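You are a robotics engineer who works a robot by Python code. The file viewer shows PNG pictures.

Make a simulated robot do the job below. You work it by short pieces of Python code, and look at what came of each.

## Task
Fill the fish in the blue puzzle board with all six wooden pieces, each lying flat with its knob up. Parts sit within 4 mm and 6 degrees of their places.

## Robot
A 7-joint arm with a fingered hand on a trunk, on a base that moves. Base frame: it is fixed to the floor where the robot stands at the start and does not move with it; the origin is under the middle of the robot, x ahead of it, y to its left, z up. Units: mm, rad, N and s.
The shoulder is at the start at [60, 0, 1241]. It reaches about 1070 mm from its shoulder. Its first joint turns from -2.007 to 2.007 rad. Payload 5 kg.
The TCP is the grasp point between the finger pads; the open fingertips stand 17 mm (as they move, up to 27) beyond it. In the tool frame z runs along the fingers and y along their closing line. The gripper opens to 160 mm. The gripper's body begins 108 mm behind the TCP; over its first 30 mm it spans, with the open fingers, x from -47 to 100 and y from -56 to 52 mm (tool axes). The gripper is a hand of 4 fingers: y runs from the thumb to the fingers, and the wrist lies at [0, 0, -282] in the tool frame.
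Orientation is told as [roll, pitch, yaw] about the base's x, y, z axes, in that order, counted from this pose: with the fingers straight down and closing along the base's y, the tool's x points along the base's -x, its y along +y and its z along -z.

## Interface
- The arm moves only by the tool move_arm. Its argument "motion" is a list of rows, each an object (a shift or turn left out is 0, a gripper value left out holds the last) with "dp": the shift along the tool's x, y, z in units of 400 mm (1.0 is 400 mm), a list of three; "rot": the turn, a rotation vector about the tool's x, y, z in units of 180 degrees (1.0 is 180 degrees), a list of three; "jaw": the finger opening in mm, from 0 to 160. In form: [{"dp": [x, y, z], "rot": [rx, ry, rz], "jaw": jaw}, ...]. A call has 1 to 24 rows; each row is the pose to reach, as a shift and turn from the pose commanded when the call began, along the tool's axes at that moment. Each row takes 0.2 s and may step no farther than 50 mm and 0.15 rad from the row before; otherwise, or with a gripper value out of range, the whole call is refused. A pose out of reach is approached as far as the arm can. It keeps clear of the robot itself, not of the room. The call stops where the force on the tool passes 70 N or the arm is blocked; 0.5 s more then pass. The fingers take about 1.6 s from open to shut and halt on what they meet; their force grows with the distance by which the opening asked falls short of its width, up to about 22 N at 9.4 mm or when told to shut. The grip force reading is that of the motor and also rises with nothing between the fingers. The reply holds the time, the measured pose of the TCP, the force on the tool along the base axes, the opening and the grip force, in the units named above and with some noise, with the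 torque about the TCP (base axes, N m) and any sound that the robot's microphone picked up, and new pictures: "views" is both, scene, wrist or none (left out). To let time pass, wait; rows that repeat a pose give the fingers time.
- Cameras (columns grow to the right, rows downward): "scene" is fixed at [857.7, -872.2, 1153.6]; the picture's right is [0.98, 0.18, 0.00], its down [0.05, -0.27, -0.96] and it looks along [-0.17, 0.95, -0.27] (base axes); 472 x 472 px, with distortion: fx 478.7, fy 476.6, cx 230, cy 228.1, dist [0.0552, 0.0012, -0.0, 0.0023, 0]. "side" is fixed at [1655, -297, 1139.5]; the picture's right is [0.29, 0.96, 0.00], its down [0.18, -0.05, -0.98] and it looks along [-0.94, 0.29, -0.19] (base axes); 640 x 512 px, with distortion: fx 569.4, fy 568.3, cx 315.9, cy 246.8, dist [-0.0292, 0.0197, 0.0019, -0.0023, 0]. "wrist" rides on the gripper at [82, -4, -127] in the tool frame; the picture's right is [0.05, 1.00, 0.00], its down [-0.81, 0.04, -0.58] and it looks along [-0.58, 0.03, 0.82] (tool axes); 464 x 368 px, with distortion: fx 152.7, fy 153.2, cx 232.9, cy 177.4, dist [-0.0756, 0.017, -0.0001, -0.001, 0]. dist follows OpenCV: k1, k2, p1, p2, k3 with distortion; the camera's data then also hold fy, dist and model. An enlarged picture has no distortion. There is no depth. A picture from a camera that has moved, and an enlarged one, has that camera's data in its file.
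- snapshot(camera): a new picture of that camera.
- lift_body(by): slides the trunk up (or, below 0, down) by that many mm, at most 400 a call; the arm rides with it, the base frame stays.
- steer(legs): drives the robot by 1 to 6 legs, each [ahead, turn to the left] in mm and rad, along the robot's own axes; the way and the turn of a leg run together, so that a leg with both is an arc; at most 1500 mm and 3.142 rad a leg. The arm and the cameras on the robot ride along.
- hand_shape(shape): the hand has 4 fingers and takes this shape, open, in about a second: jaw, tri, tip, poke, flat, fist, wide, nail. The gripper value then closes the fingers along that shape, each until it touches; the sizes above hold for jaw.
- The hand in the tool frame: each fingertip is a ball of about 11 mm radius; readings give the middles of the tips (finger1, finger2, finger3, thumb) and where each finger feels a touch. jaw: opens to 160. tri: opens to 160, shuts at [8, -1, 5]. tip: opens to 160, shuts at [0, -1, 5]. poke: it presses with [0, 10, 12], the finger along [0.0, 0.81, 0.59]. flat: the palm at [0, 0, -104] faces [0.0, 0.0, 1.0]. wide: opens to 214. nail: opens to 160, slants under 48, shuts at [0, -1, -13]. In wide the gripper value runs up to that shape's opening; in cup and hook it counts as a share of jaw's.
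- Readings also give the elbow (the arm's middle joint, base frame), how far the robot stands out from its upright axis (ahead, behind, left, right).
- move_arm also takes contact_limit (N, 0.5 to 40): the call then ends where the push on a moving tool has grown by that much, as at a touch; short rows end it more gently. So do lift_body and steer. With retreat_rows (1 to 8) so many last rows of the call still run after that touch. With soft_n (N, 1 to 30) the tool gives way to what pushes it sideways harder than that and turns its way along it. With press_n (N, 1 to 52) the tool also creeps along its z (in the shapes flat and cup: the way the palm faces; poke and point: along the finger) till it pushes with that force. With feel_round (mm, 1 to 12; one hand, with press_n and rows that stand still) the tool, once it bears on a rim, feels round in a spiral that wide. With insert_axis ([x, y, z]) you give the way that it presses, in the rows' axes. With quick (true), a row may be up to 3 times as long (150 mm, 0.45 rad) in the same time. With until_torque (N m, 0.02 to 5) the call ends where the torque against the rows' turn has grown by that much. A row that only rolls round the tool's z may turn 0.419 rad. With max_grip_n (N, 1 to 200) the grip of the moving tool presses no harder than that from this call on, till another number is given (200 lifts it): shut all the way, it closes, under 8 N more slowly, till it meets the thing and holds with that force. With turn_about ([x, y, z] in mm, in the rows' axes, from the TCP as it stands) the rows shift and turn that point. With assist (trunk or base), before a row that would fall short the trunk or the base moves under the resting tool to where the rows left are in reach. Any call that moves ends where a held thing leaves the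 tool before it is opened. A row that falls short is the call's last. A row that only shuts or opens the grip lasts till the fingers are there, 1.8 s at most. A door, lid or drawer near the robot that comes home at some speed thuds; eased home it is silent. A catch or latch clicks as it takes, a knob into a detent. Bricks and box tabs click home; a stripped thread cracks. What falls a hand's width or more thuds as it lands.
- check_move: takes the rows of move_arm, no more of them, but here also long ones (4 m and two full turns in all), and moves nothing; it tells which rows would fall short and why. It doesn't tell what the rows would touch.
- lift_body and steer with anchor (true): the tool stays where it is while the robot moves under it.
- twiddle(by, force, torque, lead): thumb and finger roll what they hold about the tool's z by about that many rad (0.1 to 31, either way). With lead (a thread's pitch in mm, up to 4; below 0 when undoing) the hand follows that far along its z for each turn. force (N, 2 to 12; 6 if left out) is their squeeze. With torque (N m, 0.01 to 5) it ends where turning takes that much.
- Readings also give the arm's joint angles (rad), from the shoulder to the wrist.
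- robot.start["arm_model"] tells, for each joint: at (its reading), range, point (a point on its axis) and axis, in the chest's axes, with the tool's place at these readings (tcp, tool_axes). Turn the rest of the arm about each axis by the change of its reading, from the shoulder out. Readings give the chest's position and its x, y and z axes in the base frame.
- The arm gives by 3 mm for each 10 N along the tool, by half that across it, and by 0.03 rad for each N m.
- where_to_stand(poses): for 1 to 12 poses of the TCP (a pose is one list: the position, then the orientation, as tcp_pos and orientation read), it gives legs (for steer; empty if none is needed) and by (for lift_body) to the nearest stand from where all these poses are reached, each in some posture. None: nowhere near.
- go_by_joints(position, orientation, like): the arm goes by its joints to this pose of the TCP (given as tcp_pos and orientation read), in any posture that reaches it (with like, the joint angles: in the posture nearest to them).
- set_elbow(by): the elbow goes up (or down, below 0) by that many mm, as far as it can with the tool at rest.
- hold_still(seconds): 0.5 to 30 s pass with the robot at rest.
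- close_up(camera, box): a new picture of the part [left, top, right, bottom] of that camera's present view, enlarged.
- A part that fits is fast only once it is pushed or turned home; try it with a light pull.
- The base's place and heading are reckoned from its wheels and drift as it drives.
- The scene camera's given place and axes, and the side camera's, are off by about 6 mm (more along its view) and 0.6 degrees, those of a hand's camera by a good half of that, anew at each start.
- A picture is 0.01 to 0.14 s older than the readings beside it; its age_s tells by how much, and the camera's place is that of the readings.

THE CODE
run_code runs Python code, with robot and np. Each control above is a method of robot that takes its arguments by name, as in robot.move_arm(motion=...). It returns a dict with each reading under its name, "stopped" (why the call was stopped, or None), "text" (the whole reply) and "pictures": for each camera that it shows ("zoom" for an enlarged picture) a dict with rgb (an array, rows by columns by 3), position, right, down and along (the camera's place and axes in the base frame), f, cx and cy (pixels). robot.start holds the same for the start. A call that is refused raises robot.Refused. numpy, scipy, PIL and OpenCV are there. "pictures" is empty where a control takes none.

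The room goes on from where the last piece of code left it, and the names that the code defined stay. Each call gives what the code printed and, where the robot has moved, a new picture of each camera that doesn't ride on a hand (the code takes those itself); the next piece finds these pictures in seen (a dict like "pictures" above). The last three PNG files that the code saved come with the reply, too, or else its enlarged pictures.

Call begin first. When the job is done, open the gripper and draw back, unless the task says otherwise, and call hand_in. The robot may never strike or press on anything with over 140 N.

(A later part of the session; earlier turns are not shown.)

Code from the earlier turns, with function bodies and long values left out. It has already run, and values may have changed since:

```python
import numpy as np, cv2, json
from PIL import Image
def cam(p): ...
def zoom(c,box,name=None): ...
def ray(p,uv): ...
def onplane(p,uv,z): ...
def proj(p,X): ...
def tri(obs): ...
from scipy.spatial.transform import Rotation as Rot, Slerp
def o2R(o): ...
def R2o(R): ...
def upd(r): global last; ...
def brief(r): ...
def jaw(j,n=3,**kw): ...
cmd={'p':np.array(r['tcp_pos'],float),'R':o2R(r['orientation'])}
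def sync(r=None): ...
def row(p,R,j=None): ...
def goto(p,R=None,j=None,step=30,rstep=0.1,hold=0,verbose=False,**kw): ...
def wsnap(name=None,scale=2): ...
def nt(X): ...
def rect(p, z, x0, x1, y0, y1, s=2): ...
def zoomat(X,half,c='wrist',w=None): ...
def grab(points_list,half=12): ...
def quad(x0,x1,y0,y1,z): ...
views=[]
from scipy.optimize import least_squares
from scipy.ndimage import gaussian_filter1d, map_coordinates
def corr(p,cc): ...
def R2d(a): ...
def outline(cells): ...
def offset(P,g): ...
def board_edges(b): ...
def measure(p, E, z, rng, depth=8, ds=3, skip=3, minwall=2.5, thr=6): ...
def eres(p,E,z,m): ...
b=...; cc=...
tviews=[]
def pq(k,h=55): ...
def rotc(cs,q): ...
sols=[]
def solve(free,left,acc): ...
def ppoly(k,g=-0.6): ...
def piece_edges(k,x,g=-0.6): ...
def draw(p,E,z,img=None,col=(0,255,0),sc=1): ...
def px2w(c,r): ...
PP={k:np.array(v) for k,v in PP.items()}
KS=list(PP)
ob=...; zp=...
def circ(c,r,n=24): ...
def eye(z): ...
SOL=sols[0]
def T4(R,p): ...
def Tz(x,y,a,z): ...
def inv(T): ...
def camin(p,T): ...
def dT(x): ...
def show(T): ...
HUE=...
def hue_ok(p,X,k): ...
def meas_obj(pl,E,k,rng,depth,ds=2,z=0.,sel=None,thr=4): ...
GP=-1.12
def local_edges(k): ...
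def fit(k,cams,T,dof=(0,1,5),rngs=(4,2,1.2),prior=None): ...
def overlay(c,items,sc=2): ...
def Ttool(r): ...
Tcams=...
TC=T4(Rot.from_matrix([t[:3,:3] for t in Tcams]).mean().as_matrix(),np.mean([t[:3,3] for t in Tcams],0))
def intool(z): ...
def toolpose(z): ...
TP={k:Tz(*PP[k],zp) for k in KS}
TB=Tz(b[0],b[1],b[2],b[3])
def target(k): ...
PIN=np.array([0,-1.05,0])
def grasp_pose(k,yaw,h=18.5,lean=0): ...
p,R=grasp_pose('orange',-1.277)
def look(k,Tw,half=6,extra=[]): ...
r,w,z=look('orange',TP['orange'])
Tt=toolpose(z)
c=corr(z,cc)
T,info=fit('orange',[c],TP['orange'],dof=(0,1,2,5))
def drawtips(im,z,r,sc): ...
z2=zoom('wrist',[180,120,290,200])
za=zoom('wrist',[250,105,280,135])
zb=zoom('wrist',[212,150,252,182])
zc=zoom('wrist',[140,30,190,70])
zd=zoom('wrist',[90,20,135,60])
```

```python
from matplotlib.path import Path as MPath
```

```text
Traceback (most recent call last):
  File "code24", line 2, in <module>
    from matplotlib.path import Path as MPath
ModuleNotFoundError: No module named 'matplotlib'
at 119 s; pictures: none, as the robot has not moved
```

```python
def inpoly(P,X):
    x,y=X[:,0:1],X[:,1:2];A=P;B=np.roll(P,-1,0)
    with np.errstate(divide='ignore',invalid='ignore'):
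        c=((A[:,1]>y)!=(B[:,1]>y))&(x<(B[:,0]-A[:,0])*(y-A[:,1])/(B[:,1]-A[:,1])+A[:,0])
    return c.sum(1)%2==1
SH={'g':-0.65,'th':12.,'rho':1.0,'rb':0.3}
def edgeinfo(k):
    P=ppoly(k,0);A=P;B=np.roll(P,-1,0);L=np.linalg.norm(B-A,axis=1);t=(B-A)/L[:,None];n=np.stack([t[:,1],-t[:,0]],1)
    return A,t,n,L
def lab(p):
    if '_lab' not in p: p['_lab']=cv2.cvtColor((p['rgb']/255).astype(np.float32),cv2.COLOR_RGB2LAB)*np.array([0.6,1,1],np.float32)
    return p['_lab']
def sil_meas(pl,k,rng,sh=SH,ds=1.5,tips=None,toponly=False):
    A,t,n,L=edgeinfo(k);P=ppoly(k,sh['g']);c=np.array(pl['position']);img=lab(pl);H,W=img.shape[:2];out=[]
    s=np.arange(-rng-0.8,rng+0.801,0.05)
    for e in range(len(A)):
        dn=(c[:2]-A[e])@n[e]-sh['g']; facing=dn>0
        if facing and toponly: continue
        th=np.arctan2(c[2],abs(dn))
        if facing: z=-sh['th'];off=sh['g']-sh['rb']*(1-np.tan(th/2))
        else: z=0;off=sh['g']-sh['rho']*(1-np.tan(th/2))
        for l in np.arange(3,L[e]-2.9,ds):
            M=np.r_[A[e]+t[e]*l+n[e]*off,z];n3=np.r_[n[e],0];t3=np.r_[t[e],0]
            # not hidden by / backed by the piece itself or its knob
            bad=False
            for o in (0.6,2.5):
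                Q=M+n3*o;hs=np.linspace(-sh['th'],0,9);Y=Q+(c-Q)*((hs-z)/(c[2]-z))[:,None]
                if inpoly(P,Y[:,:2]).any(): bad=True
            hs=np.linspace(0,18,7);Y=M+(c-M)*((hs-z)/(c[2]-z))[:,None]
            if bad or (np.linalg.norm(Y[:,:2],axis=1)<8.5).any(): continue
            if tips is not None:
                d=(M-c)/np.linalg.norm(M-c)
                if (np.linalg.norm(np.cross(tips[:,:3]-c,d),axis=1)<tips[:,3]).any(): continue
            X=M+s[:,None,None]*n3+np.linspace(-.7,.7,5)[None,:,None]*t3
            uv=proj(pl,X.reshape(-1,3))
            if uv.min()<2 or uv[:,0].max()>W-3 or uv[:,1].max()>H-3: continue
            u0=proj(pl,[M,M+n3,M+t3]);tt=u0[2]-u0[0];tt/=np.linalg.norm(tt);dd=u0[1]-u0[0];ppm=abs(dd[0]*tt[1]-dd[1]*tt[0])
            pr=cv2.remap(img,uv[:,0].astype(np.float32).reshape(len(s),5),uv[:,1].astype(np.float32).reshape(len(s),5),cv2.INTER_CUBIC).mean(1)
            g=np.linalg.norm(gaussian_filter1d(pr,max(1,18/ppm),axis=0,order=1,mode='nearest'),axis=1)*20/ppm
            pk=[i for i in range(16,len(s)-16) if g[i]>=g[i-1] and g[i]>g[i+1] and g[i]>2.5]
            if not pk: continue
            pk=np.array(pk);Xp=M+s[pk,None]*n3
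            ok=hue_ok(pl,Xp-n3*(0.5+1.5/ppm),k)|(hue_ok(pl,Xp-n3*(3+2/ppm),k)&facing)
            if not ok.any(): continue
            i=pk[ok][np.argmax(g[pk[ok]])]
            out.append((e,*proj(pl,[M+s[i]*n3])[0],facing))
    return np.array(out,float).reshape(-1,4)
def sil_res(pl,k,m,sh=SH):
    if len(m)==0: return np.zeros(0)
    A,t,n,L=edgeinfo(k);e=m[:,0].astype(int);fa=m[:,3]>0;c=np.array(pl['position'])
    d=ray(pl,m[:,1:3]);dn=(d[:,:2]*n[e]).sum(1);dz=d[:,2];h=np.hypot(dn,dz);dn,dz=dn/h,dz/h
    cn=((c[:2]-A[e])*n[e]).sum(1)
    rho=np.where(fa,sh['rb'],sh['rho']);on=sh['g']-rho;oz=np.where(fa,-sh['th']+rho,-rho)
    return ((cn-on)*(-dz)+(c[2]-oz)*dn)-rho
def sfit(k,cams,T,dof=(0,1,5),rngs=(3,1.5,0.8),tips=None,toponly=False,prior=None):
    dof=list(dof)
    for rng in rngs:
        tl=None if tips is None else np.c_[(tips[:,:3]-T[:3,3])@T[:3,:3],tips[:,3]]
        ms=[sil_meas(camin(c,T),k,rng,tips=tl,toponly=toponly) for c in cams]
        def f(x):
            d=np.zeros(6);d[dof]=x;T2=T@dT(d)
            r=[sil_res(camin(c,T2),k,m) for c,m in zip(cams,ms)]
            if prior: r.append(prior(T2))
            return np.concatenate(r)
        s=least_squares(f,np.zeros(len(dof)),loss='cauchy',f_scale=max(0.12,rng/6),x_scale=np.array([1,1,1,.02,.02,.02])[dof])
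        d=np.zeros(6);d[dof]=s.x;T=T@dT(d)
    return T,{'n':len(s.fun),'med':round(float(np.median(abs(s.fun))),3),'in':round(float(np.mean(abs(s.fun)<0.3)),2)},ms
import time;t0=time.time()
data=[]
for k,c_,_ in ob+[('orange',c,None)]:
    lab(c_)
    try: T,info,ms=sfit(k,[c_],TP[k],rngs=(2.5,1.2))
    except Exception as ex: print(k,ex);continue
    if info['n']>70: data.append((k,c_,T,ms[0]))
    print(k,show(T),info)
print(time.time()-t0)
def fall(x):
    sh=dict(g=x[0],th=x[1],rho=x[2],rb=0.3)
    return np.concatenate([sil_res(camin(c_,T@dT(np.r_[x[3+4*i:6+4*i],0,0,x[6+4*i]])),k,m,sh) for i,(k,c_,T,m) in enumerate(data)])
s=least_squares(fall,np.r_[-.65,12,1,np.zeros(4*len(data))],loss='cauchy',f_scale=0.15,x_scale=[1,1,1]+[1,1,1,.02]*len(data),max_nfev=15)
print(s.x[:3],np.median(abs(s.fun)),np.round(s.x[5::4],1),time.time()-t0)
```

```text
red [812.75 -57.86 836.69] rpy [ 0.     0.    -0.642] {'n': 188, 'med': 0.225, 'in': 0.61}
orange [922.41 -96.55 836.69] rpy [0.     0.     0.2972] {'n': 186, 'med': 0.097, 'in': 0.94}
yellow [1019.41 -177.62  836.69] rpy [ 0.      0.     -0.5029] {'n': 176, 'med': 0.048, 'in': 0.85}
purple [ 867.33 -214.57  836.69] rpy [ 0.      0.     -0.8074] {'n': 133, 'med': 0.036, 'in': 0.89}
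teal [ 725.16 -219.52  836.69] rpy [0.     0.     0.3276] {'n': 97, 'med': 0.075, 'in': 1.0}
purple [ 867.48 -212.33  836.69] rpy [ 0.      0.     -0.8061] {'n': 173, 'med': 0.091, 'in': 0.89}
green [ 933.94 -342.26  836.69] rpy [ 0.      0.     -0.1804] {'n': 106, 'med': 0.143, 'in': 0.9}
yellow [1017.36 -176.35  836.69] rpy [ 0.      0.     -0.5062] {'n': 180, 'med': 0.13, 'in': 0.99}
teal [ 723.4  -219.55  836.69] rpy [0.    0.    0.329] {'n': 177, 'med': 0.153, 'in': 0.9}
purple [ 865.98 -212.1   836.69] rpy [ 0.      0.     -0.8099] {'n': 152, 'med': 0.087, 'in': 0.93}
red [812.55 -57.49 836.69] rpy [ 0.      0.     -0.6448] {'n': 186, 'med': 0.042, 'in': 0.93}
orange [921.72 -96.11 836.69] rpy [0.     0.     0.2935] {'n': 140, 'med': 0.033, 'in': 0.99}
teal [ 723.87 -220.99  836.69] rpy [0.     0.     0.3257] {'n': 150, 'med': 0.074, 'in': 0.89}
red [813.07 -57.28 836.69] rpy [ 0.      0.     -0.6404] {'n': 188, 'med': 0.23, 'in': 0.55}
teal [ 723.93 -221.09  836.69] rpy [0.     0.     0.3308] {'n': 164, 'med': 0.05, 'in': 0.91}
purple [ 867.46 -213.97  836.69] rpy [ 0.      0.     -0.8076] {'n': 165, 'med': 0.036, 'in': 0.9}
orange [921.48 -95.62 836.69] rpy [0.     0.     0.2934] {'n': 196, 'med': 0.204, 'in': 0.52}
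purple [ 866.79 -213.17  836.69] rpy [ 0.      0.     -0.8046] {'n': 191, 'med': 0.115, 'in': 0.9}
yellow [1018.08 -176.81  836.69] rpy [ 0.      0.     -0.5069] {'n': 185, 'med': 0.055, 'in': 0.84}
green [ 933.62 -344.2   836.69] rpy [ 0.      0.     -0.1889] {'n': 126, 'med': 0.079, 'in': 0.89}
orange [921.31 -96.84 836.69] rpy [0.     0.     0.2958] {'n': 194, 'med': 0.071, 'in': 0.97}
purple [ 866.99 -214.43  836.69] rpy [ 0.      0.     -0.8055] {'n': 188, 'med': 0.045, 'in': 0.93}
yellow [1017.74 -177.92  836.69] rpy [ 0.      0.     -0.5017] {'n': 196, 'med': 0.097, 'in': 0.87}
green [ 934.12 -344.91  836.69] rpy [ 0.    0.   -0.18] {'n': 164, 'med': 0.061, 'in': 0.93}
teal [ 723.88 -221.9   836.69] rpy [0.     0.     0.3333] {'n': 113, 'med': 0.071, 'in': 0.72}
red [811.98 -58.38 836.69] rpy [ 0.      0.     -0.6424] {'n': 169, 'med': 0.054, 'in': 0.83}
orange [920.01 -95.5  836.69] rpy [0.     0.     0.2928] {'n': 178, 'med': 0.073, 'in': 0.99}
15.491136074066162
[-0.48733353 11.76506024  1.97794376] 0.03678494832013324 [ 1.8  1.5  2.5  1.3 -0.4 -0.3 -0.8 -0.5  0.7 -0.3  0.6  0.4  0.6  1.6  0.9  0.7  1.7  0.5  1.3  0.7  0.6  0.2  1.   0.1 -1.2 -0.1  0.6] 58.806652784347534
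at 119 s; pictures: none, as the robot has not moved
```

```python
SH.update(g=-0.5,th=11.8,rho=1.9)
for k in KS:
    Ts=[T for kk,_,T,_ in data if kk==k]
    TP[k]=Tz(*np.median([T[:2,3] for T in Ts],0),np.median([np.arctan2(T[1,0],T[0,0]) for T in Ts]),837.3);print(k,show(TP[k]))
PIN=np.array([0,0.3,0])
def tipsw(r,Tt):
    out=[]
    for t,rad in ((r['fingertips'][1],13),(r['fingertips'][3],16)):
        t=np.array(t,float);sg=np.sign(t[1])
        for a in (0,10,20,30): out.append(np.r_[(Tt@np.r_[t+np.array([0,sg*a*0.7,-a*0.7]),1])[:3],rad+a*0.1])
    return np.array(out)
def meas_tray(k,rngs=(3,1.5,0.8)):
    r,w,z=look(k,TP[k]);Tt=toolpose(z);c=corr(z,cc);lab(c)
    T,info,ms=sfit(k,[c],TP[k],dof=(0,1,2,5),rngs=rngs,tips=tipsw(r,Tt))
    Tin=inv(Tt)@T
    print('tray',show(T),info,'| in tool',show(Tin),'| tool',np.round(Tt[:3,3],1),'read',r['tcp_pos'],'cmd',np.round(cmd['p'],1))
    return T,Tt,c,r
def servo_grasp(k,above,h=18.5,n=3,tol=0.35):
    for it in range(n):
        T,Tt,c,r=meas_tray(k)
        want=T[:3,3]+[0,0,h-5+above]-Tt[:3,:3]@(PIN+[0,0,5])
        e=want-Tt[:3,3];print('  err',np.round(e,2))
        if np.linalg.norm(e[:2])<tol and abs(e[2])<0.6: break
        if it==n-1: break
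        goto(cmd['p']+e,step=8,hold=2,**({'contact_limit':5} if above<6 and e[2]<-1.5 else {}))
    return T,Tt,c,r
T,Tt,c,r=servo_grasp('orange',8,n=3)
Image.fromarray(drawtips(overlay(c,[('orange',T,(0,255,0))]),c,r,2)).save('a.png')
zs=zoom('scene',[310,250,400,320],'z1.png')
```

```text
red [812.65 -57.67 837.3 ] rpy [ 0.      0.     -0.6422]
orange [921.48 -96.11 837.3 ] rpy [0.     0.     0.2935]
yellow [1017.91 -177.22  837.3 ] rpy [ 0.      0.     -0.5046]
purple [ 867.16 -213.57  837.3 ] rpy [ 0.      0.     -0.8068]
green [ 933.94 -344.2   837.3 ] rpy [ 0.      0.     -0.1804]
teal [ 723.88 -220.99  837.3 ] rpy [0.    0.    0.329]
tray [920.06 -95.42 837.33] rpy [0.     0.     0.2948] {'n': 144, 'med': 0.01, 'in': 1.0} | in tool [ 1.46 -1.79 46.89] rpy [-3.1395  0.0019  1.5694] | tool [922.2 -96.2 884.2] read [923.2, -96.6, 885.2] cmd [922.4 -96.  883.2]
  err [ -2.47   0.69 -20.39]
tray [922.08 -95.68 837.64] rpy [0.     0.     0.2941] {'n': 117, 'med': 0.039, 'in': 1.0} | in tool [-0.35  1.41 26.15] rpy [-3.1399  0.0009  1.5698] | tool [920.6 -95.7 863.8] read [919.8, -96.6, 863.7] cmd [919.9 -95.3 862.8]
  err [ 1.15 -0.06  0.35]
tray [921.91 -96.96 836.62] rpy [0.     0.     0.2935] {'n': 119, 'med': 0.043, 'in': 1.0} | in tool [-0.27  0.01 26.7 ] rpy [-3.1408  0.0007  1.5706] | tool [921.8 -96.7 863.3] read [921.1, -95.8, 864.6] cmd [921.  -95.4 863.2]
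  err [-0.21 -0.37 -0.2 ]
at 122 s; pictures: scene, side, a.png, z1.png
```

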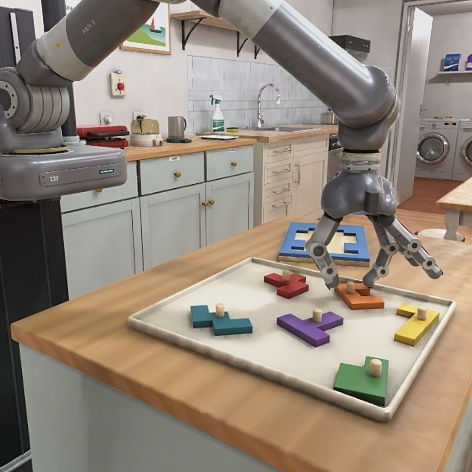

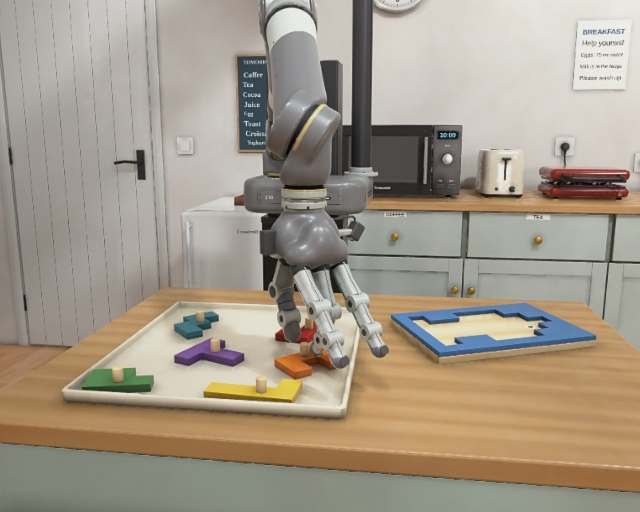

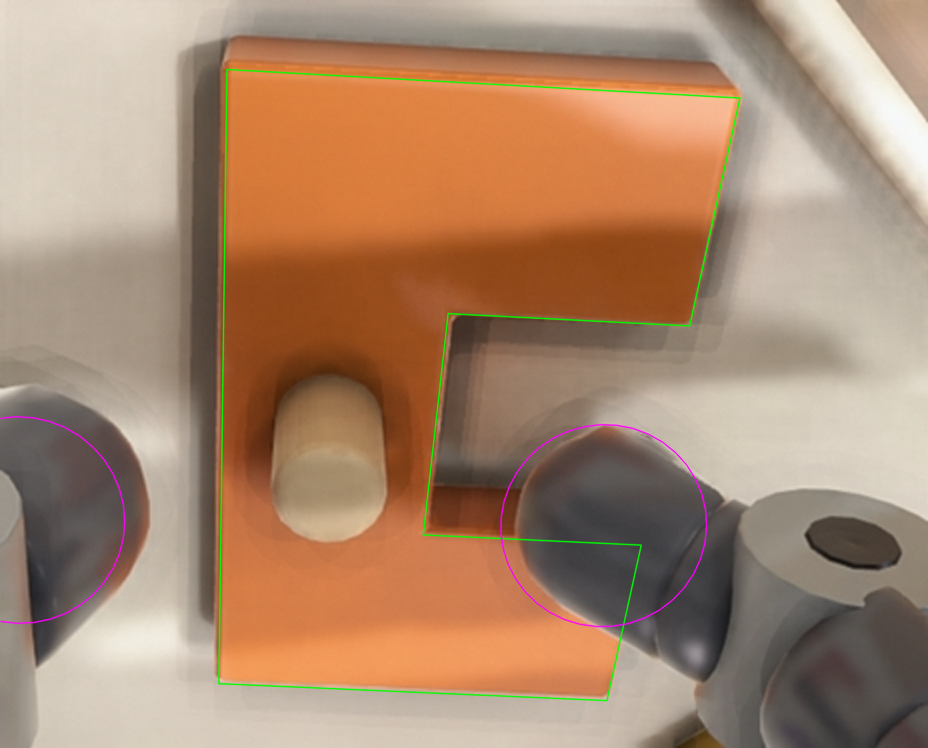

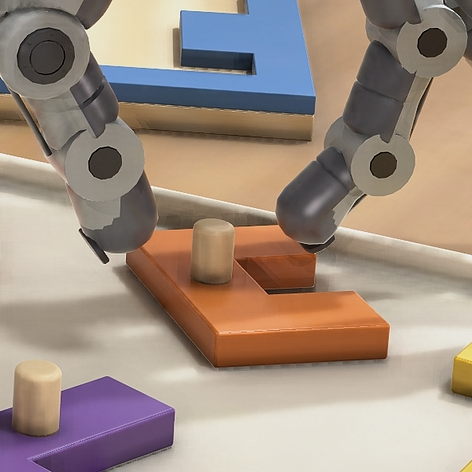

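```python
r=goto(cmd['p']+[-0.15,-0.3,-7.8],j=24,step=3,hold=2,contact_limit=4);brief(r)
T,Tt,c,r=meas_tray('orange')
zs=zoom('scene',[320,260,385,315],'z1.png')
print(r['text'])
Image.fromarray(drawtips(overlay(c,[('orange',T,(0,255,0))]),c,r,2)).save('a.png')
```

```text
t 123.2 stop None tcp [921.7, -94.4, 855.7] [-0.002, 0.0, -1.277] F [0.4, 0.1, 0.0] gap 23.8 grip 0.0
tray [922.56 -96.06 837.76] rpy [0.     0.     0.2937] {'n': 90, 'med': 0.011, 'in': 1.0} | in tool [-0.59 -0.13 19.1 ] rpy [-3.1415  0.0003  1.5709] | tool [922.5 -95.5 856.9] read [921.7, -94.5, 855.8] cmd [920.9 -95.7 855.4]
t: 123.7
tcp_pos: [921.7, -94.5, 855.8]
orientation: [-0.002, 0.0, -1.277]
ft_force: [0.1, 0.4, -1.2]
mean force: [-0.15, 0.02, -0.08]
ft_torque: [0.01, -0.01, 0.01]
finger_gap: 23.8
grip_force: 0.1
shape: tip
fingertips: [[29.6, 122.1, -13.2], [0.4, 22.1, 6.8], [-30.0, 125.3, -15.1], [0.2, -24.8, 3.9]]
joint angles: [-0.188, 0.911, 0.086, 1.339, -0.368, 1.047, -0.756]
elbow: [595.4, -31.5, 1346.7]
trunk travel left (down, up): [-750.0, 240.0]
robot x, y, heading: [228.1, 87.8, -0.475]
stands out: [830.0, 302.0, 345.0, 345.0]
chest position: [226.1, 85.4, 1147.4]
chest axes: [[0.889, -0.458, -0.0001], [0.458, 0.889, -0.0001], [0.0001, 0.0001, 1.0]]
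at 124 s; pictures: scene, side, z1.png, a.png
```

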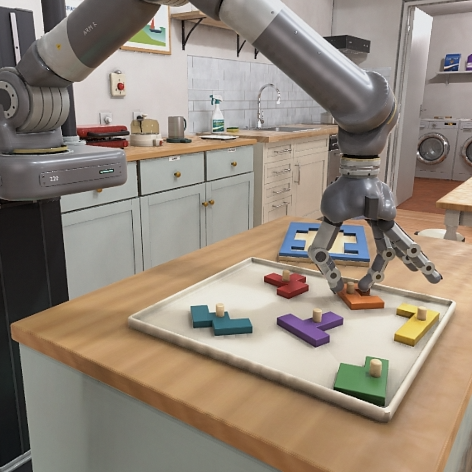

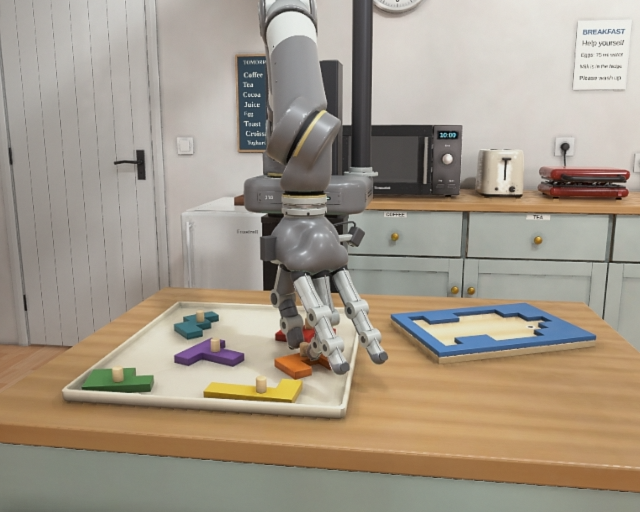

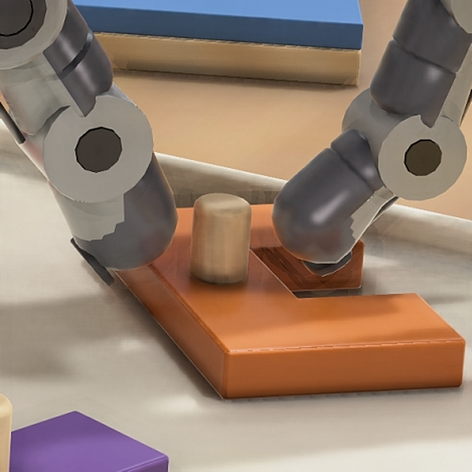

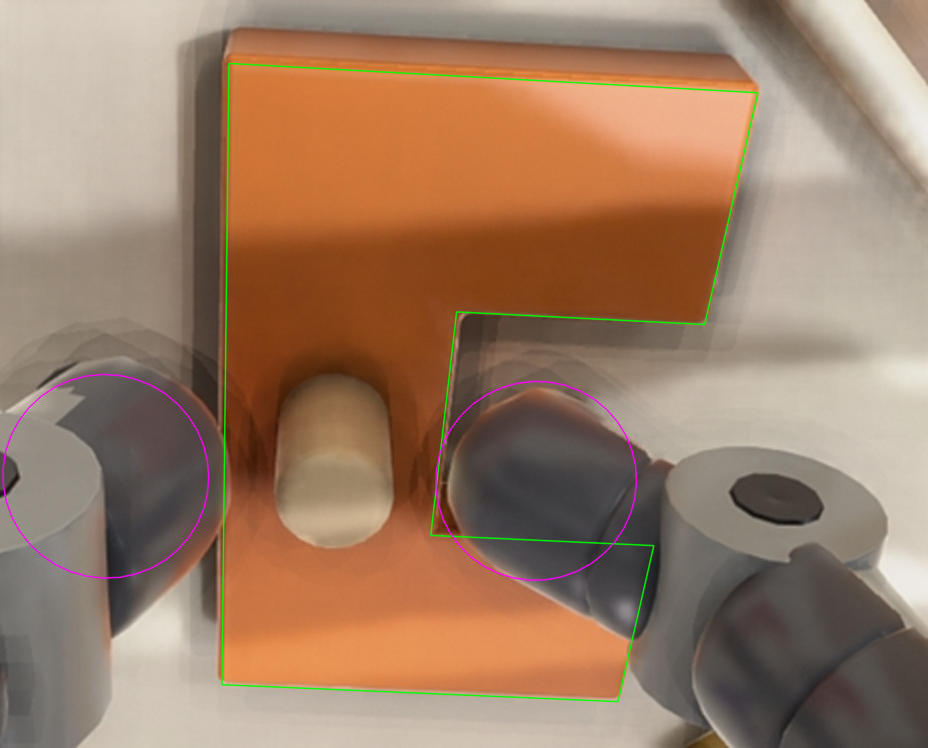

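```python
r=goto(cmd['p']+cmd['R']@np.array([-0.8,-0.2,0.2]),hold=1)
r=jaw(15,2)
r=jaw(0,4,max_grip_n=10);print(r['text'])
def meas_held(k,Tin,rngs=(3,1.5,0.8),dof=(0,1,2,3,4,5)):
    r=upd(robot.hold_still(seconds=0.5));w=wsnap();Tt=toolpose(w)
    X=(Tt@Tin@np.c_[ppoly(k),np.zeros(len(ppoly(k))),np.ones(len(ppoly(k)))].T).T[:,:3]
    z=zoomat(X,7,w=w);c=intool(z);lab(c)
    T,info,ms=sfit(k,[c],Tin,dof=dof,rngs=rngs,tips=tipsw(r,np.eye(4)))
    print('held',show(T),info,'| world',show(toolpose(z)@T),'gap',r['finger_gap'],r['grip_force'],'F',r['mean force'])
    return T,c,r
Tin=inv(Tt)@T
Tin,c,r=meas_held('orange',Tin)
r=goto(cmd['p']+[0,0,25],step=6,hold=1);brief(r)
Tin,c,r=meas_held('orange',Tin)
zs=zoom('scene',[315,245,390,315],'z1.png')
Image.fromarray(overlay(c,[('orange',Tin,(0,255,0))])).save('a.png')
```

```text
t: 126.8
tcp_pos: [921.0, -95.5, 856.9]
orientation: [0.0, 0.0, -1.277]
ft_force: [-0.2, 0.9, 0.3]
mean force: [-0.13, -0.26, 0.16]
ft_torque: [-0.02, -0.02, -0.03]
finger_gap: 13.4
grip_force: 9.5
shape: tip
fingertips: [[30.0, 100.0, 3.0], [-0.3, 12.6, 4.3], [-30.0, 95.1, 4.7], [0.3, -18.2, 2.2]]
touch: [-, [1.2, 4.6, 4.8], -, [1.8, -8.3, 2.5]]
joint angles: [-0.187, 0.909, 0.086, 1.34, -0.368, 1.045, -0.756]
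elbow: [597.0, -29.8, 1346.5]
joints allow a turn about the tool's z of: [4.887, -2.618]
trunk travel left (down, up): [-750.0, 240.0]
robot x, y, heading: [228.1, 87.8, -0.475]
stands out: [808.0, 302.0, 345.0, 345.0]
chest position: [226.1, 85.4, 1147.4]
chest axes: [[0.889, -0.458, -0.0001], [0.458, 0.889, -0.0001], [0.0001, 0.0001, 1.0]]
held [ 0.02 -2.6  22.85] rpy [-2.9757  0.2751  1.5657] {'n': 37, 'med': 0.076, 'in': 0.73} | world [918.41 -95.73 832.88] rpy [ 0.1662 -0.2734  0.2977] gap 13.4 10.3 F [-0.23, 0.09, 0.5]
t 128.7 stop None tcp [921.2, -95.9, 880.6] [0.0, -0.002, -1.277] F [0.3, -0.1, -1.0] gap 13.0 grip 10.3
numpy/_core/fromnumeric.py:3860: RuntimeWarning: Mean of empty slice.
  return _methods._mean(a, axis=axis, dtype=dtype,
numpy/_core/_methods.py:144: RuntimeWarning: invalid value encountered in scalar divide
  ret = ret.dtype.type(ret / rcount)
held [  37.46  -19.67 -120.05] rpy [1.5778 1.3022 0.0881] {'n': 0, 'med': nan, 'in': nan} | world [ 891.09  -66.59 1001.87] rpy [-1.5633 -1.3008  1.7742] gap 13.0 9.7 F [-0.08, 0.28, -0.25]
at 129 s; pictures: scene, side, z1.png, a.png
```

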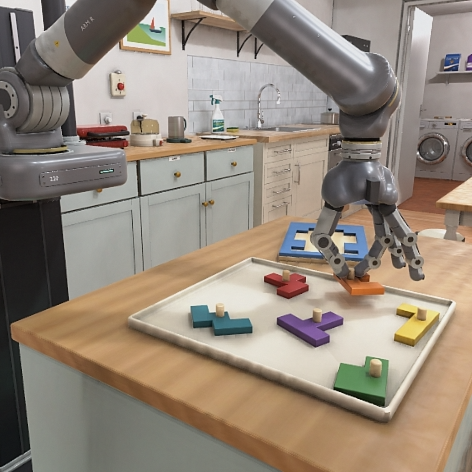

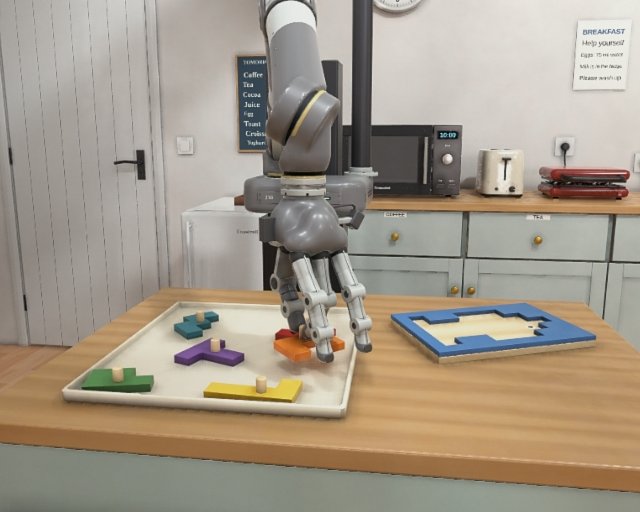

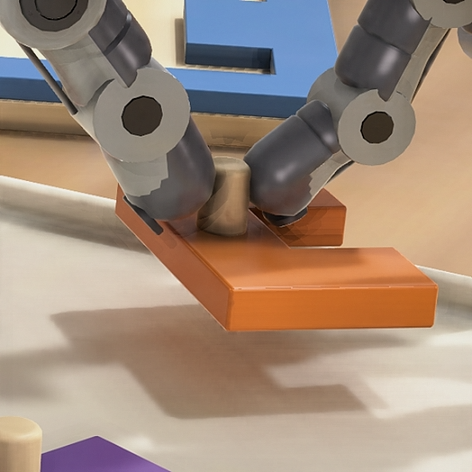

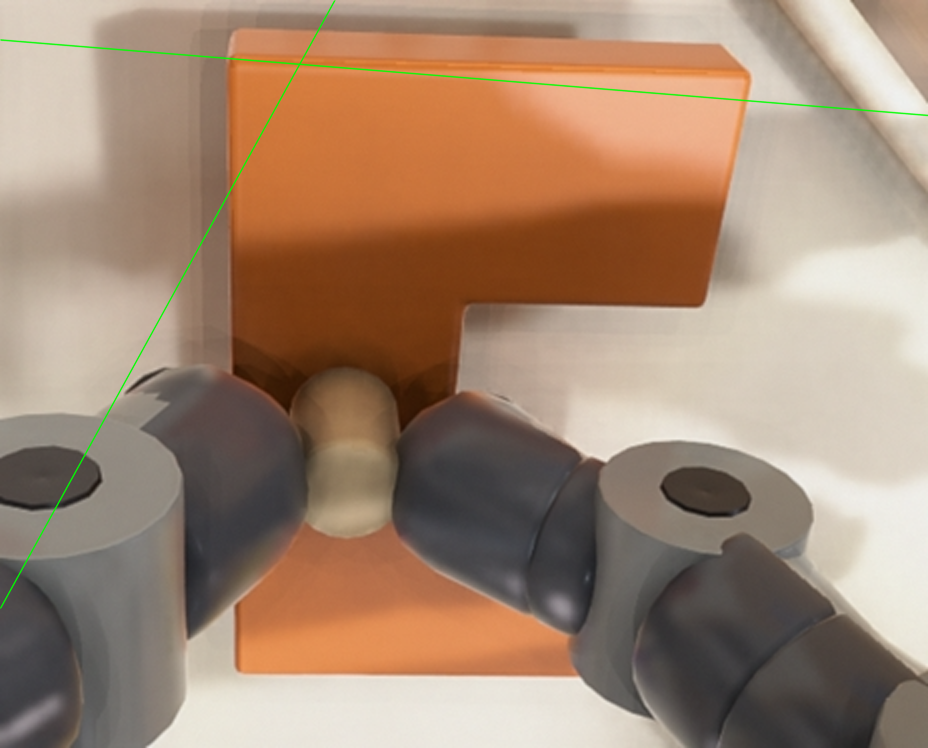

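```python
def tipsw(r,Tt):
    out=[]
    for t,rad in ((r['fingertips'][1],11.5),(r['fingertips'][3],14.5)):
        t=np.array(t,float);sg=np.sign(t[1])
        for a in (0,8,16,24,32,40,50,60): out.append(np.r_[(Tt@np.r_[t+np.array([0,sg*a*0.68,-a*0.73]),1])[:3],rad+min(a,24)*0.14])
    return np.array(out)
def fit_held(k,c,r,T0,first=True):
    tips=tipsw(r,np.eye(4))
    T=T0
    if first: T,info,ms=sfit(k,[c],T,dof=(0,1,5),rngs=(4,2.5),tips=tips)
    def prior(T2):
        D=inv(T0)@T2;rv=Rot.from_matrix(D[:3,:3]).as_rotvec()
        return np.r_[rv[:2]*2,D[2,3]*0.05]
    T,info,ms=sfit(k,[c],T,dof=(0,1,2,3,4,5),rngs=(2,1.2,0.8),tips=tips,prior=prior)
    return T,info,ms
def ovm(c,k,T,ms,sc=2):
    im=overlay(c,[(k,T,(0,255,0))],sc)
    for m in ms[0]: cv2.circle(im,(int((m[1]+.5)*sc),int((m[2]+.5)*sc)),2,(0,0,255),-1)
    return im
Tg=inv(Tt)@T
Tin,info,ms=fit_held('orange',c,r,Tg);print(show(Tg),'\n',show(Tin),info)
Image.fromarray(ovm(c,'orange',Tin,ms)).save('a.png')
print(r['text'])
```

```text
[-0.59 -0.13 19.1 ] rpy [-3.1415  0.0003  1.5709] 
 [ 0.3  -1.51 19.43] rpy [-3.1199 -0.0348  1.5576] {'n': 84, 'med': 0.012, 'in': 1.0}
t: 129.2
tcp_pos: [921.3, -95.9, 880.4]
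orientation: [-0.002, -0.002, -1.277]
ft_force: [0.0, -0.2, -1.0]
mean force: [-0.08, 0.28, -0.25]
ft_torque: [0.02, -0.01, 0.0]
finger_gap: 13.0
grip_force: 9.7
shape: tip
fingertips: [[30.1, 93.8, 4.9], [-0.3, 12.6, 4.3], [-30.0, 95.1, 4.7], [0.3, -18.2, 2.2]]
touch: [-, [0.8, 4.9, 5.2], -, [1.9, -7.3, 3.0]]
joint angles: [-0.187, 0.873, 0.086, 1.337, -0.379, 1.094, -0.773]
elbow: [588.7, -30.5, 1357.7]
trunk travel left (down, up): [-750.0, 240.0]
robot x, y, heading: [228.1, 87.8, -0.475]
stands out: [808.0, 302.0, 345.0, 345.0]
chest position: [226.1, 85.4, 1147.4]
chest axes: [[0.889, -0.458, -0.0001], [0.458, 0.889, -0.0001], [0.0002, 0.0001, 1.0]]
at 129 s; pictures: a.png
```

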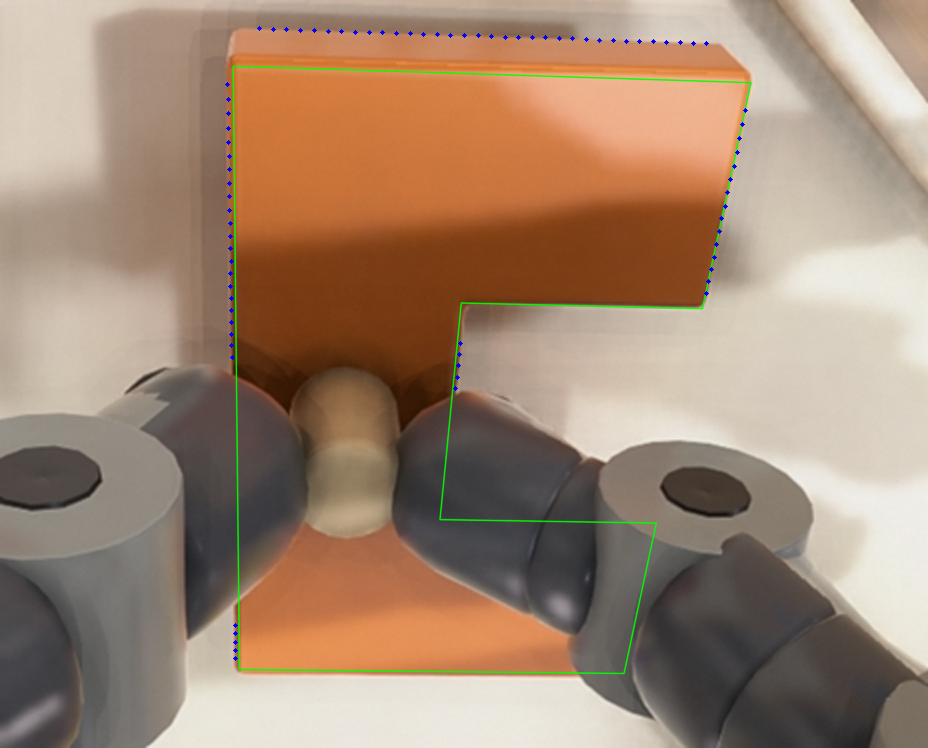

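```python
def sil_meas(pl,k,rng,sh=SH,ds=1.5,tips=None,toponly=False):
    A,t,n,L=edgeinfo(k);P=ppoly(k,sh['g']);c=np.array(pl['position']);img=lab(pl);H,W=img.shape[:2];out=[]
    s=np.arange(-rng-0.8,rng+0.801,0.05)
    for e in range(len(A)):
        dn=(c[:2]-A[e])@n[e]-sh['g']; facing=dn>0
        if facing and toponly and dn>3: continue
        th=np.arctan2(c[2],abs(dn))
        if facing: z=-sh['th'];off=sh['g']-sh['rb']*(1-np.tan(th/2))
        else: z=0;off=sh['g']-sh['rho']*(1-np.tan(th/2))
        for l in np.arange(3,L[e]-2.9,ds):
            M=np.r_[A[e]+t[e]*l+n[e]*off,z];n3=np.r_[n[e],0];t3=np.r_[t[e],0]
            bad=False
            for o in (0.6,2.5):
                Q=M+n3*(o+sh['g']-off);hs=np.linspace(-sh['th'],0,9);Y=Q+(c-Q)*((hs-z)/(c[2]-z))[:,None]
                if inpoly(P,Y[:,:2]).any(): bad=True
            hs=np.linspace(0,18,7);Y=M+(c-M)*((hs-z)/(c[2]-z))[:,None]
            if bad or (np.linalg.norm(Y[:,:2],axis=1)<8.5).any(): continue
            if tips is not None:
                d=(M-c)/np.linalg.norm(M-c)
                if (np.linalg.norm(np.cross(tips[:,:3]-c,d),axis=1)<tips[:,3]).any(): continue
            X=M+s[:,None,None]*n3+np.linspace(-.7,.7,5)[None,:,None]*t3
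            uv=proj(pl,X.reshape(-1,3))
            if uv.min()<2 or uv[:,0].max()>W-3 or uv[:,1].max()>H-3: continue
            u0=proj(pl,[M,M+n3,M+t3]);tt=u0[2]-u0[0];tt/=np.linalg.norm(tt);dd=u0[1]-u0[0];ppm=abs(dd[0]*tt[1]-dd[1]*tt[0])
            pr=cv2.remap(img,uv[:,0].astype(np.float32).reshape(len(s),5),uv[:,1].astype(np.float32).reshape(len(s),5),cv2.INTER_CUBIC).mean(1)
            g=np.linalg.norm(gaussian_filter1d(pr,max(1,18/ppm),axis=0,order=1,mode='nearest'),axis=1)*20/ppm
            pk=[i for i in range(16,len(s)-16) if g[i]>=g[i-1] and g[i]>g[i+1] and g[i]>2.5]
            if not pk: continue
            pk=np.array(pk);Xp=M+s[pk,None]*n3
            ok=hue_ok(pl,Xp-n3*(0.5+1.5/ppm),k)|(hue_ok(pl,Xp-n3*(3+2/ppm),k)&facing)
            if not ok.any(): continue
            i=pk[ok][np.argmax(g[pk[ok]])]
            out.append((e,*proj(pl,[M+s[i]*n3])[0],facing))
    return np.array(out,float).reshape(-1,4)
Tin,info,ms=fit_held('orange',c,r,Tg);print(show(Tin),info)
print('world',show(Ttool(r)@Tin))
Image.fromarray(ovm(c,'orange',Tin,ms)).save('a.png')
def meas_held(k,T0,first=False):
    r=upd(robot.hold_still(seconds=0.5));w=wsnap();Tt=toolpose(w)
    X=(Tt@T0@np.c_[ppoly(k),np.zeros(len(ppoly(k))),np.ones(len(ppoly(k)))].T).T[:,:3]
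    z=zoomat(X,9,w=w);c=intool(z);lab(c)
    T,info,ms=fit_held(k,c,r,T0,first)
    print('held',show(T),info,'| world',show(toolpose(z)@T),'gap',r['finger_gap'],r['grip_force'],'F',r['mean force'])
    return T,c,r,ms
robot.hold_still(seconds=3)
Tin2,c,r,ms=meas_held('orange',Tin)
```

```text
[ 0.43 -1.46 18.89] rpy [-3.1415 -0.0355  1.5571] {'n': 125, 'med': 0.005, 'in': 1.0}
world [919.75 -95.96 861.51] rpy [-0.0019  0.0375  0.3074]
held [ 0.46 -1.48 18.81] rpy [-3.1408 -0.036   1.5573] {'n': 125, 'med': 0.011, 'in': 1.0} | world [919.05 -96.94 863.03] rpy [-0.0003  0.0363  0.3054] gap 13.3 9.4 F [-0.09, 0.26, -0.26]
at 133 s; pictures: scene, side, a.png
```

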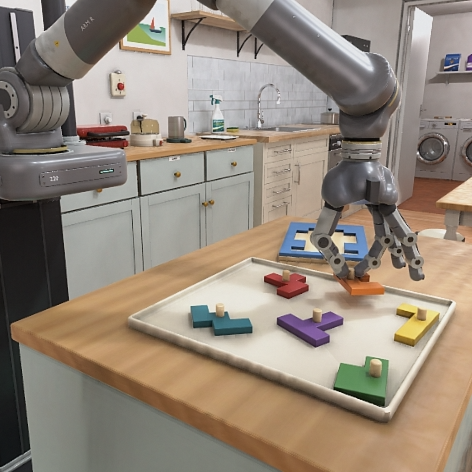

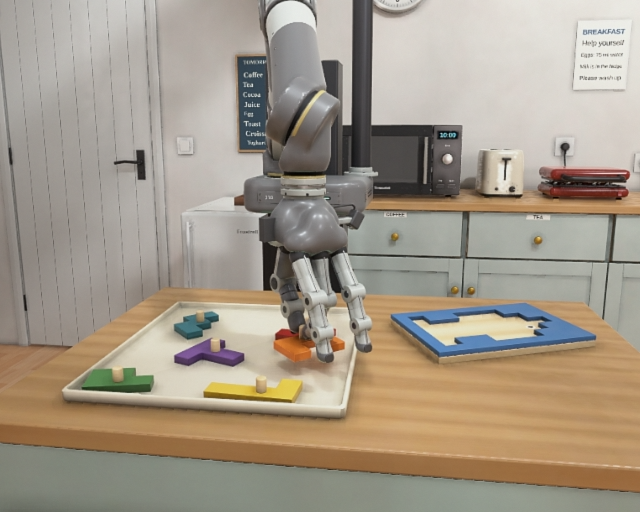

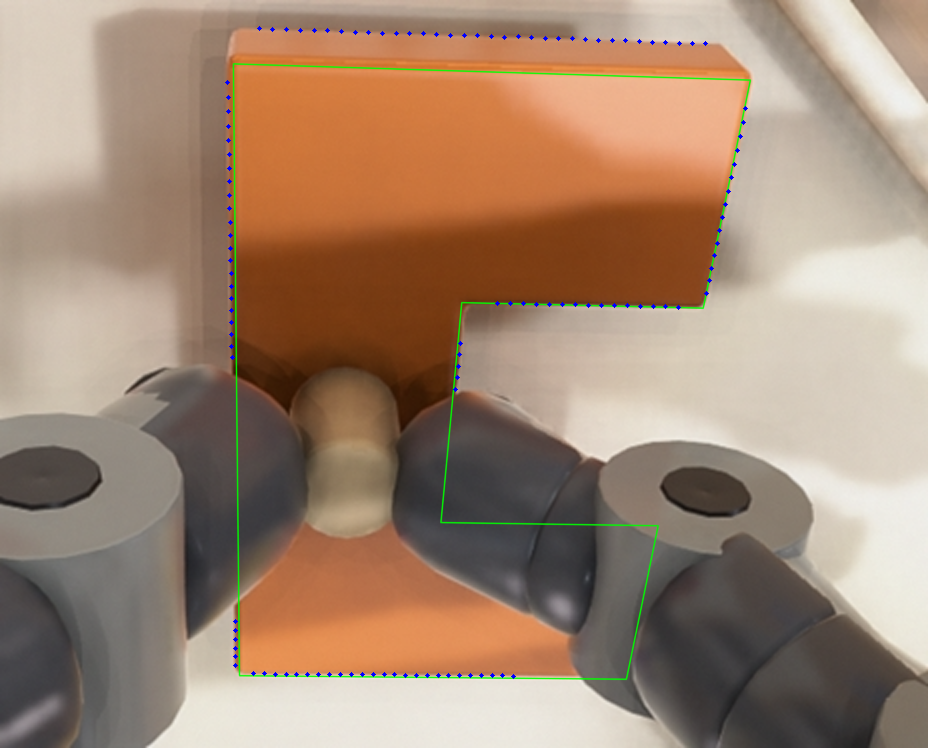

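```python
placed={}   # piece poses in the board frame
def occl(cam,X,items,marg=2.0):
    # X: points (n,3) in the camera's frame of reference; items: (k,T) pieces
    bad=np.zeros(len(X),bool);c=np.array(cam['position'])
    for k,T in items:
        Ti=inv(T);cl=(Ti@np.r_[c,1])[:3];Xl=X@Ti[:3,:3].T+Ti[:3,3];P=ppoly(k,marg)
        for h in np.linspace(-12,0,7):
            f=(h-Xl[:,2])/(cl[2]-Xl[:,2]);Y=Xl+(cl-Xl)*f[:,None]
            bad|=inpoly(P,Y[:,:2])&(f>-0.01)
        for h in np.linspace(0,18,5):
            f=(h-Xl[:,2])/(cl[2]-Xl[:,2]);Y=Xl+(cl-Xl)*f[:,None]
            bad|=np.linalg.norm(Y[:,:2],axis=1)<9
    return bad
def bfit(cams,T,items,dof=(0,1,2,5),rngs=(3,1.5,0.9),tips=None):
    E=local_edges('board');dof=list(dof)
    for rng in rngs:
        ms=[]
        for c in cams:
            cl=camin(c,T);m=meas_obj(cl,E,'board',rng,8,ds=3)
            if len(m):
                X=onplane(cl,m[:,1:3],0);bad=occl(cl,X,[(k,inv(T)@Tk) for k,Tk in items]+list(placed.items()))
                if tips is not None:
                    d=ray(c,m[:,1:3])
                    for tp in tips: bad|=np.linalg.norm(np.cross(tp[:3]-c['position'],d),axis=1)<tp[3]
                m=m[~bad]
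            ms.append(m)
        def f(x):
            d=np.zeros(6);d[dof]=x;T2=T@dT(d)
            return np.concatenate([eres(camin(c,T2),E,0,m)*camin(c,T)['position'][2]/camin(c,T2)['position'][2] for c,m in zip(cams,ms)])
        s=least_squares(f,np.zeros(len(dof)),loss='cauchy',f_scale=max(0.15,rng/6),x_scale=np.array([1,1,1,.02,.02,.02])[dof])
        d=np.zeros(6);d[dof]=s.x;T=T@dT(d)
    return T,{'n':len(s.fun),'med':round(float(np.median(abs(s.fun))),3),'in':round(float(np.mean(abs(s.fun)<0.35)),2)},ms
def board_tiles(w):
    zs=[]
    for x0,x1 in ((-95,0),(0,95)):
        for y0,y1 in ((-137,-45),(-45,45),(45,137)):
            X=(TB@np.c_[np.array(quad(x0,x1,y0,y1,0)),np.ones(4)].T).T[:,:3]
            if (((X-w['position'])@w['along'])<20).any(): continue
            uv=proj(w,X);lo=np.maximum(uv.min(0),[40,0]);hi=np.minimum(uv.max(0),[424,275])
            if (hi-lo<18).any(): continue
            zs.append(zoom('wrist',[int(lo[0]),int(lo[1]),int(hi[0]),int(hi[1])]))
    return zs
def meas_place(k,Tin,name='a.png',bdof=(0,1,2,3,4,5)):
    Tin,c,r,ms=meas_held(k,Tin)
    w=wsnap();Tt=toolpose(w);cams=[intool(z) for z in board_tiles(w)]
    Tb,info,bms=bfit(cams,inv(Tt)@TB,[(k,Tin)],dof=bdof,tips=tipsw(r,np.eye(4)))
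    rel=inv(Tb)@Tin;err=rel@inv(target(k));D=rel.copy();D[:3,:3]=rel[:3,:3]@target(k)[:3,:3].T;D[:3,3]-=target(k)[:3,3]
    print('board',show(Tt@Tb),info,'\n  piece minus target (board axes):',show(D))
    if name:
        im=ovm(c,k,Tin,ms);im=draw(camin(c,Tb),local_edges('board'),0,im,(255,255,0),2)
        im2=draw(camin(intool(w),Tb),local_edges('board'),0,None,(255,255,0),2)
        for cc_,m in zip(cams,bms):
            if len(m):
                for u,v in proj(camin(intool(w),Tb),onplane(camin(cc_,Tb),m[:,1:3],0)): cv2.circle(im2,(int(u*2+1),int(v*2+1)),1,(255,0,0),-1)
        Image.fromarray(np.hstack([im[:736],im2])).save(name)
    return Tin,Tb,D,r
def place_pose(k,Tin,above):
    W=TB@Tz(0,0,0,above)@target(k)@inv(Tin); return W[:3,3],W[:3,:3]
Tin=Tin2
p,R=place_pose('orange',Tin,25);print(p,R2o(R))
r=goto([cmd['p'][0],cmd['p'][1],925],step=12);brief(r)
r=goto([p[0],p[1],925],R,step=16,rstep=0.06);brief(r)
r=goto(p,R,step=10,hold=2);brief(r)
Tin,Tb,D,r=meas_place('orange',Tin)
```

```text
[914.47453892 239.85439117 886.12743792] [ 0.03597893 -0.00031511 -0.05284455]
t 133.9 stop None tcp [922.0, -96.3, 927.2] [0.0, -0.002, -1.277] F [-1.5, -0.7, -0.4] gap 13.3 grip 10.0
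STOP/short stopped in row 17: the held thing left the tool; the commanded pose is now the measured one 99.6
t 137.6 stop stopped in row 17: the held thing left the tool; the commanded pose is now the measured one tcp [916.0, 140.4, 930.4] [0.03, 0.004, -0.417] F [-0.5, -0.2, -0.1] gap 7.4 grip 9.9
t 140.5 stop None tcp [914.9, 238.2, 885.5] [0.032, 0.004, -0.055] F [-0.2, -0.5, 0.4] gap 0.1 grip 10.2
held [ 0.46 -1.48 18.81] rpy [-3.1408 -0.036   1.5573] {'n': 3, 'med': 0.0, 'in': 1.0} | world [913.97 238.76 865.99] rpy [0.0028 0.0051 1.5282] gap 0.1 10.6 F [-0.47, 0.17, 0.37]
board [885.47 226.8  838.18] rpy [-0.0015 -0.0006 -0.0404] {'n': 454, 'med': 0.086, 'in': 0.85} 
  piece minus target (board axes): [ 0.02 -0.94 23.82] rpy [-0.0036  0.0034 -0.0022]
at 141 s; pictures: scene, side, a.png
```

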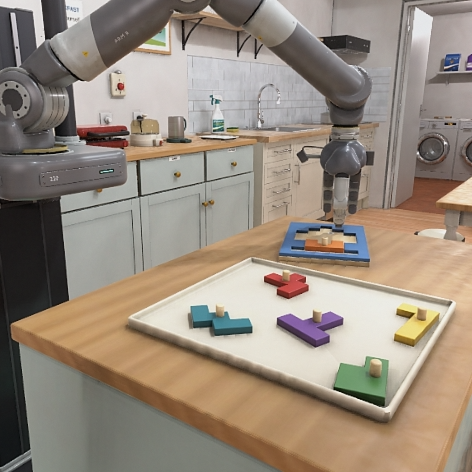

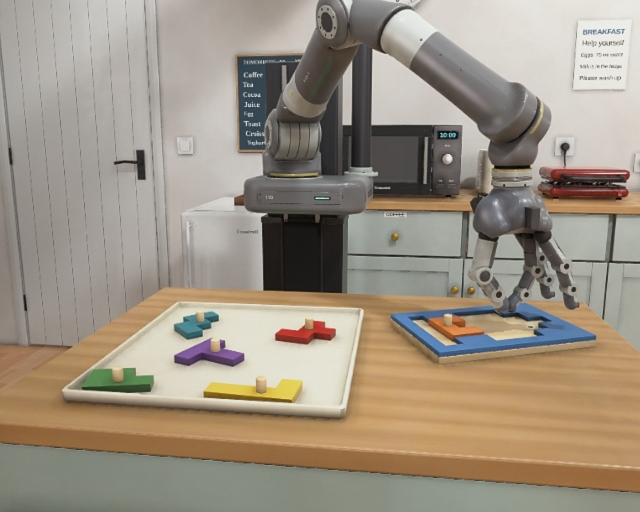

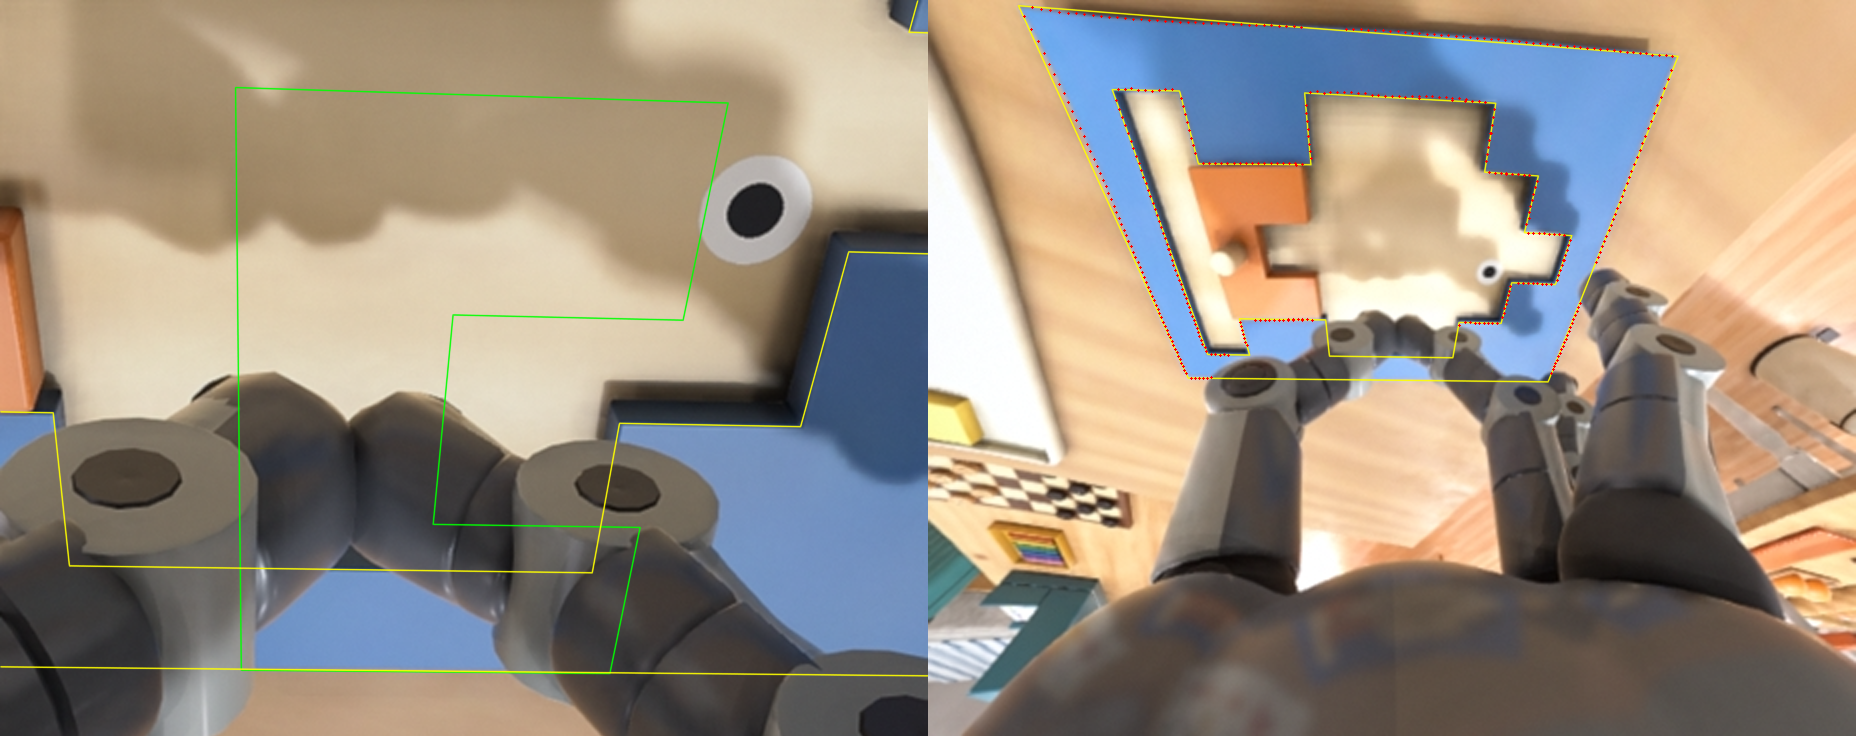

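```python
_goto=goto
class Stop(Exception): pass
def go(*a,**k):
    r=_goto(*a,**k)
    if r['stopped'] or 'short' in r['text']: raise Stop(r['text'])
    return r
r=go([905,170,915],[0,0,-0.04],j=60,hold=2);brief(r)
TP['orange']=TB@Tz(0,-70,np.pi/2,4)
r,w,z=look('orange',TP['orange'],half=14);c=corr(z,cc);lab(c)
T,info,ms=sfit('orange',[c],TP['orange'],dof=(0,1,5),rngs=(8,5,3))
T,info,ms=sfit('orange',[c],T,dof=(0,1,2,3,4,5),rngs=(2,1.2,0.8));print(show(T),show(inv(TB)@T),info)
Image.fromarray(ovm(c,'orange',T,ms)).save('a.png')
zoom('scene',[275,215,375,275],'z1.png');zoom('side',[400,295,520,360],'z2.png')
```

```text
t 142.4 stop None tcp [906.6, 169.7, 914.8] [0.002, 0.001, -0.041] F [-0.2, 0.2, 0.5] gap 59.0 grip 0.0
[880.99 153.82 843.83] rpy [ 0.0023 -0.0044  1.5512] [ -1.6  -72.48   5.56] rpy [ 0.0023 -0.0044  1.5906] {'n': 184, 'med': 0.033, 'in': 1.0}
at 143 s; pictures: scene, side, a.png, z1.png, z2.png
```

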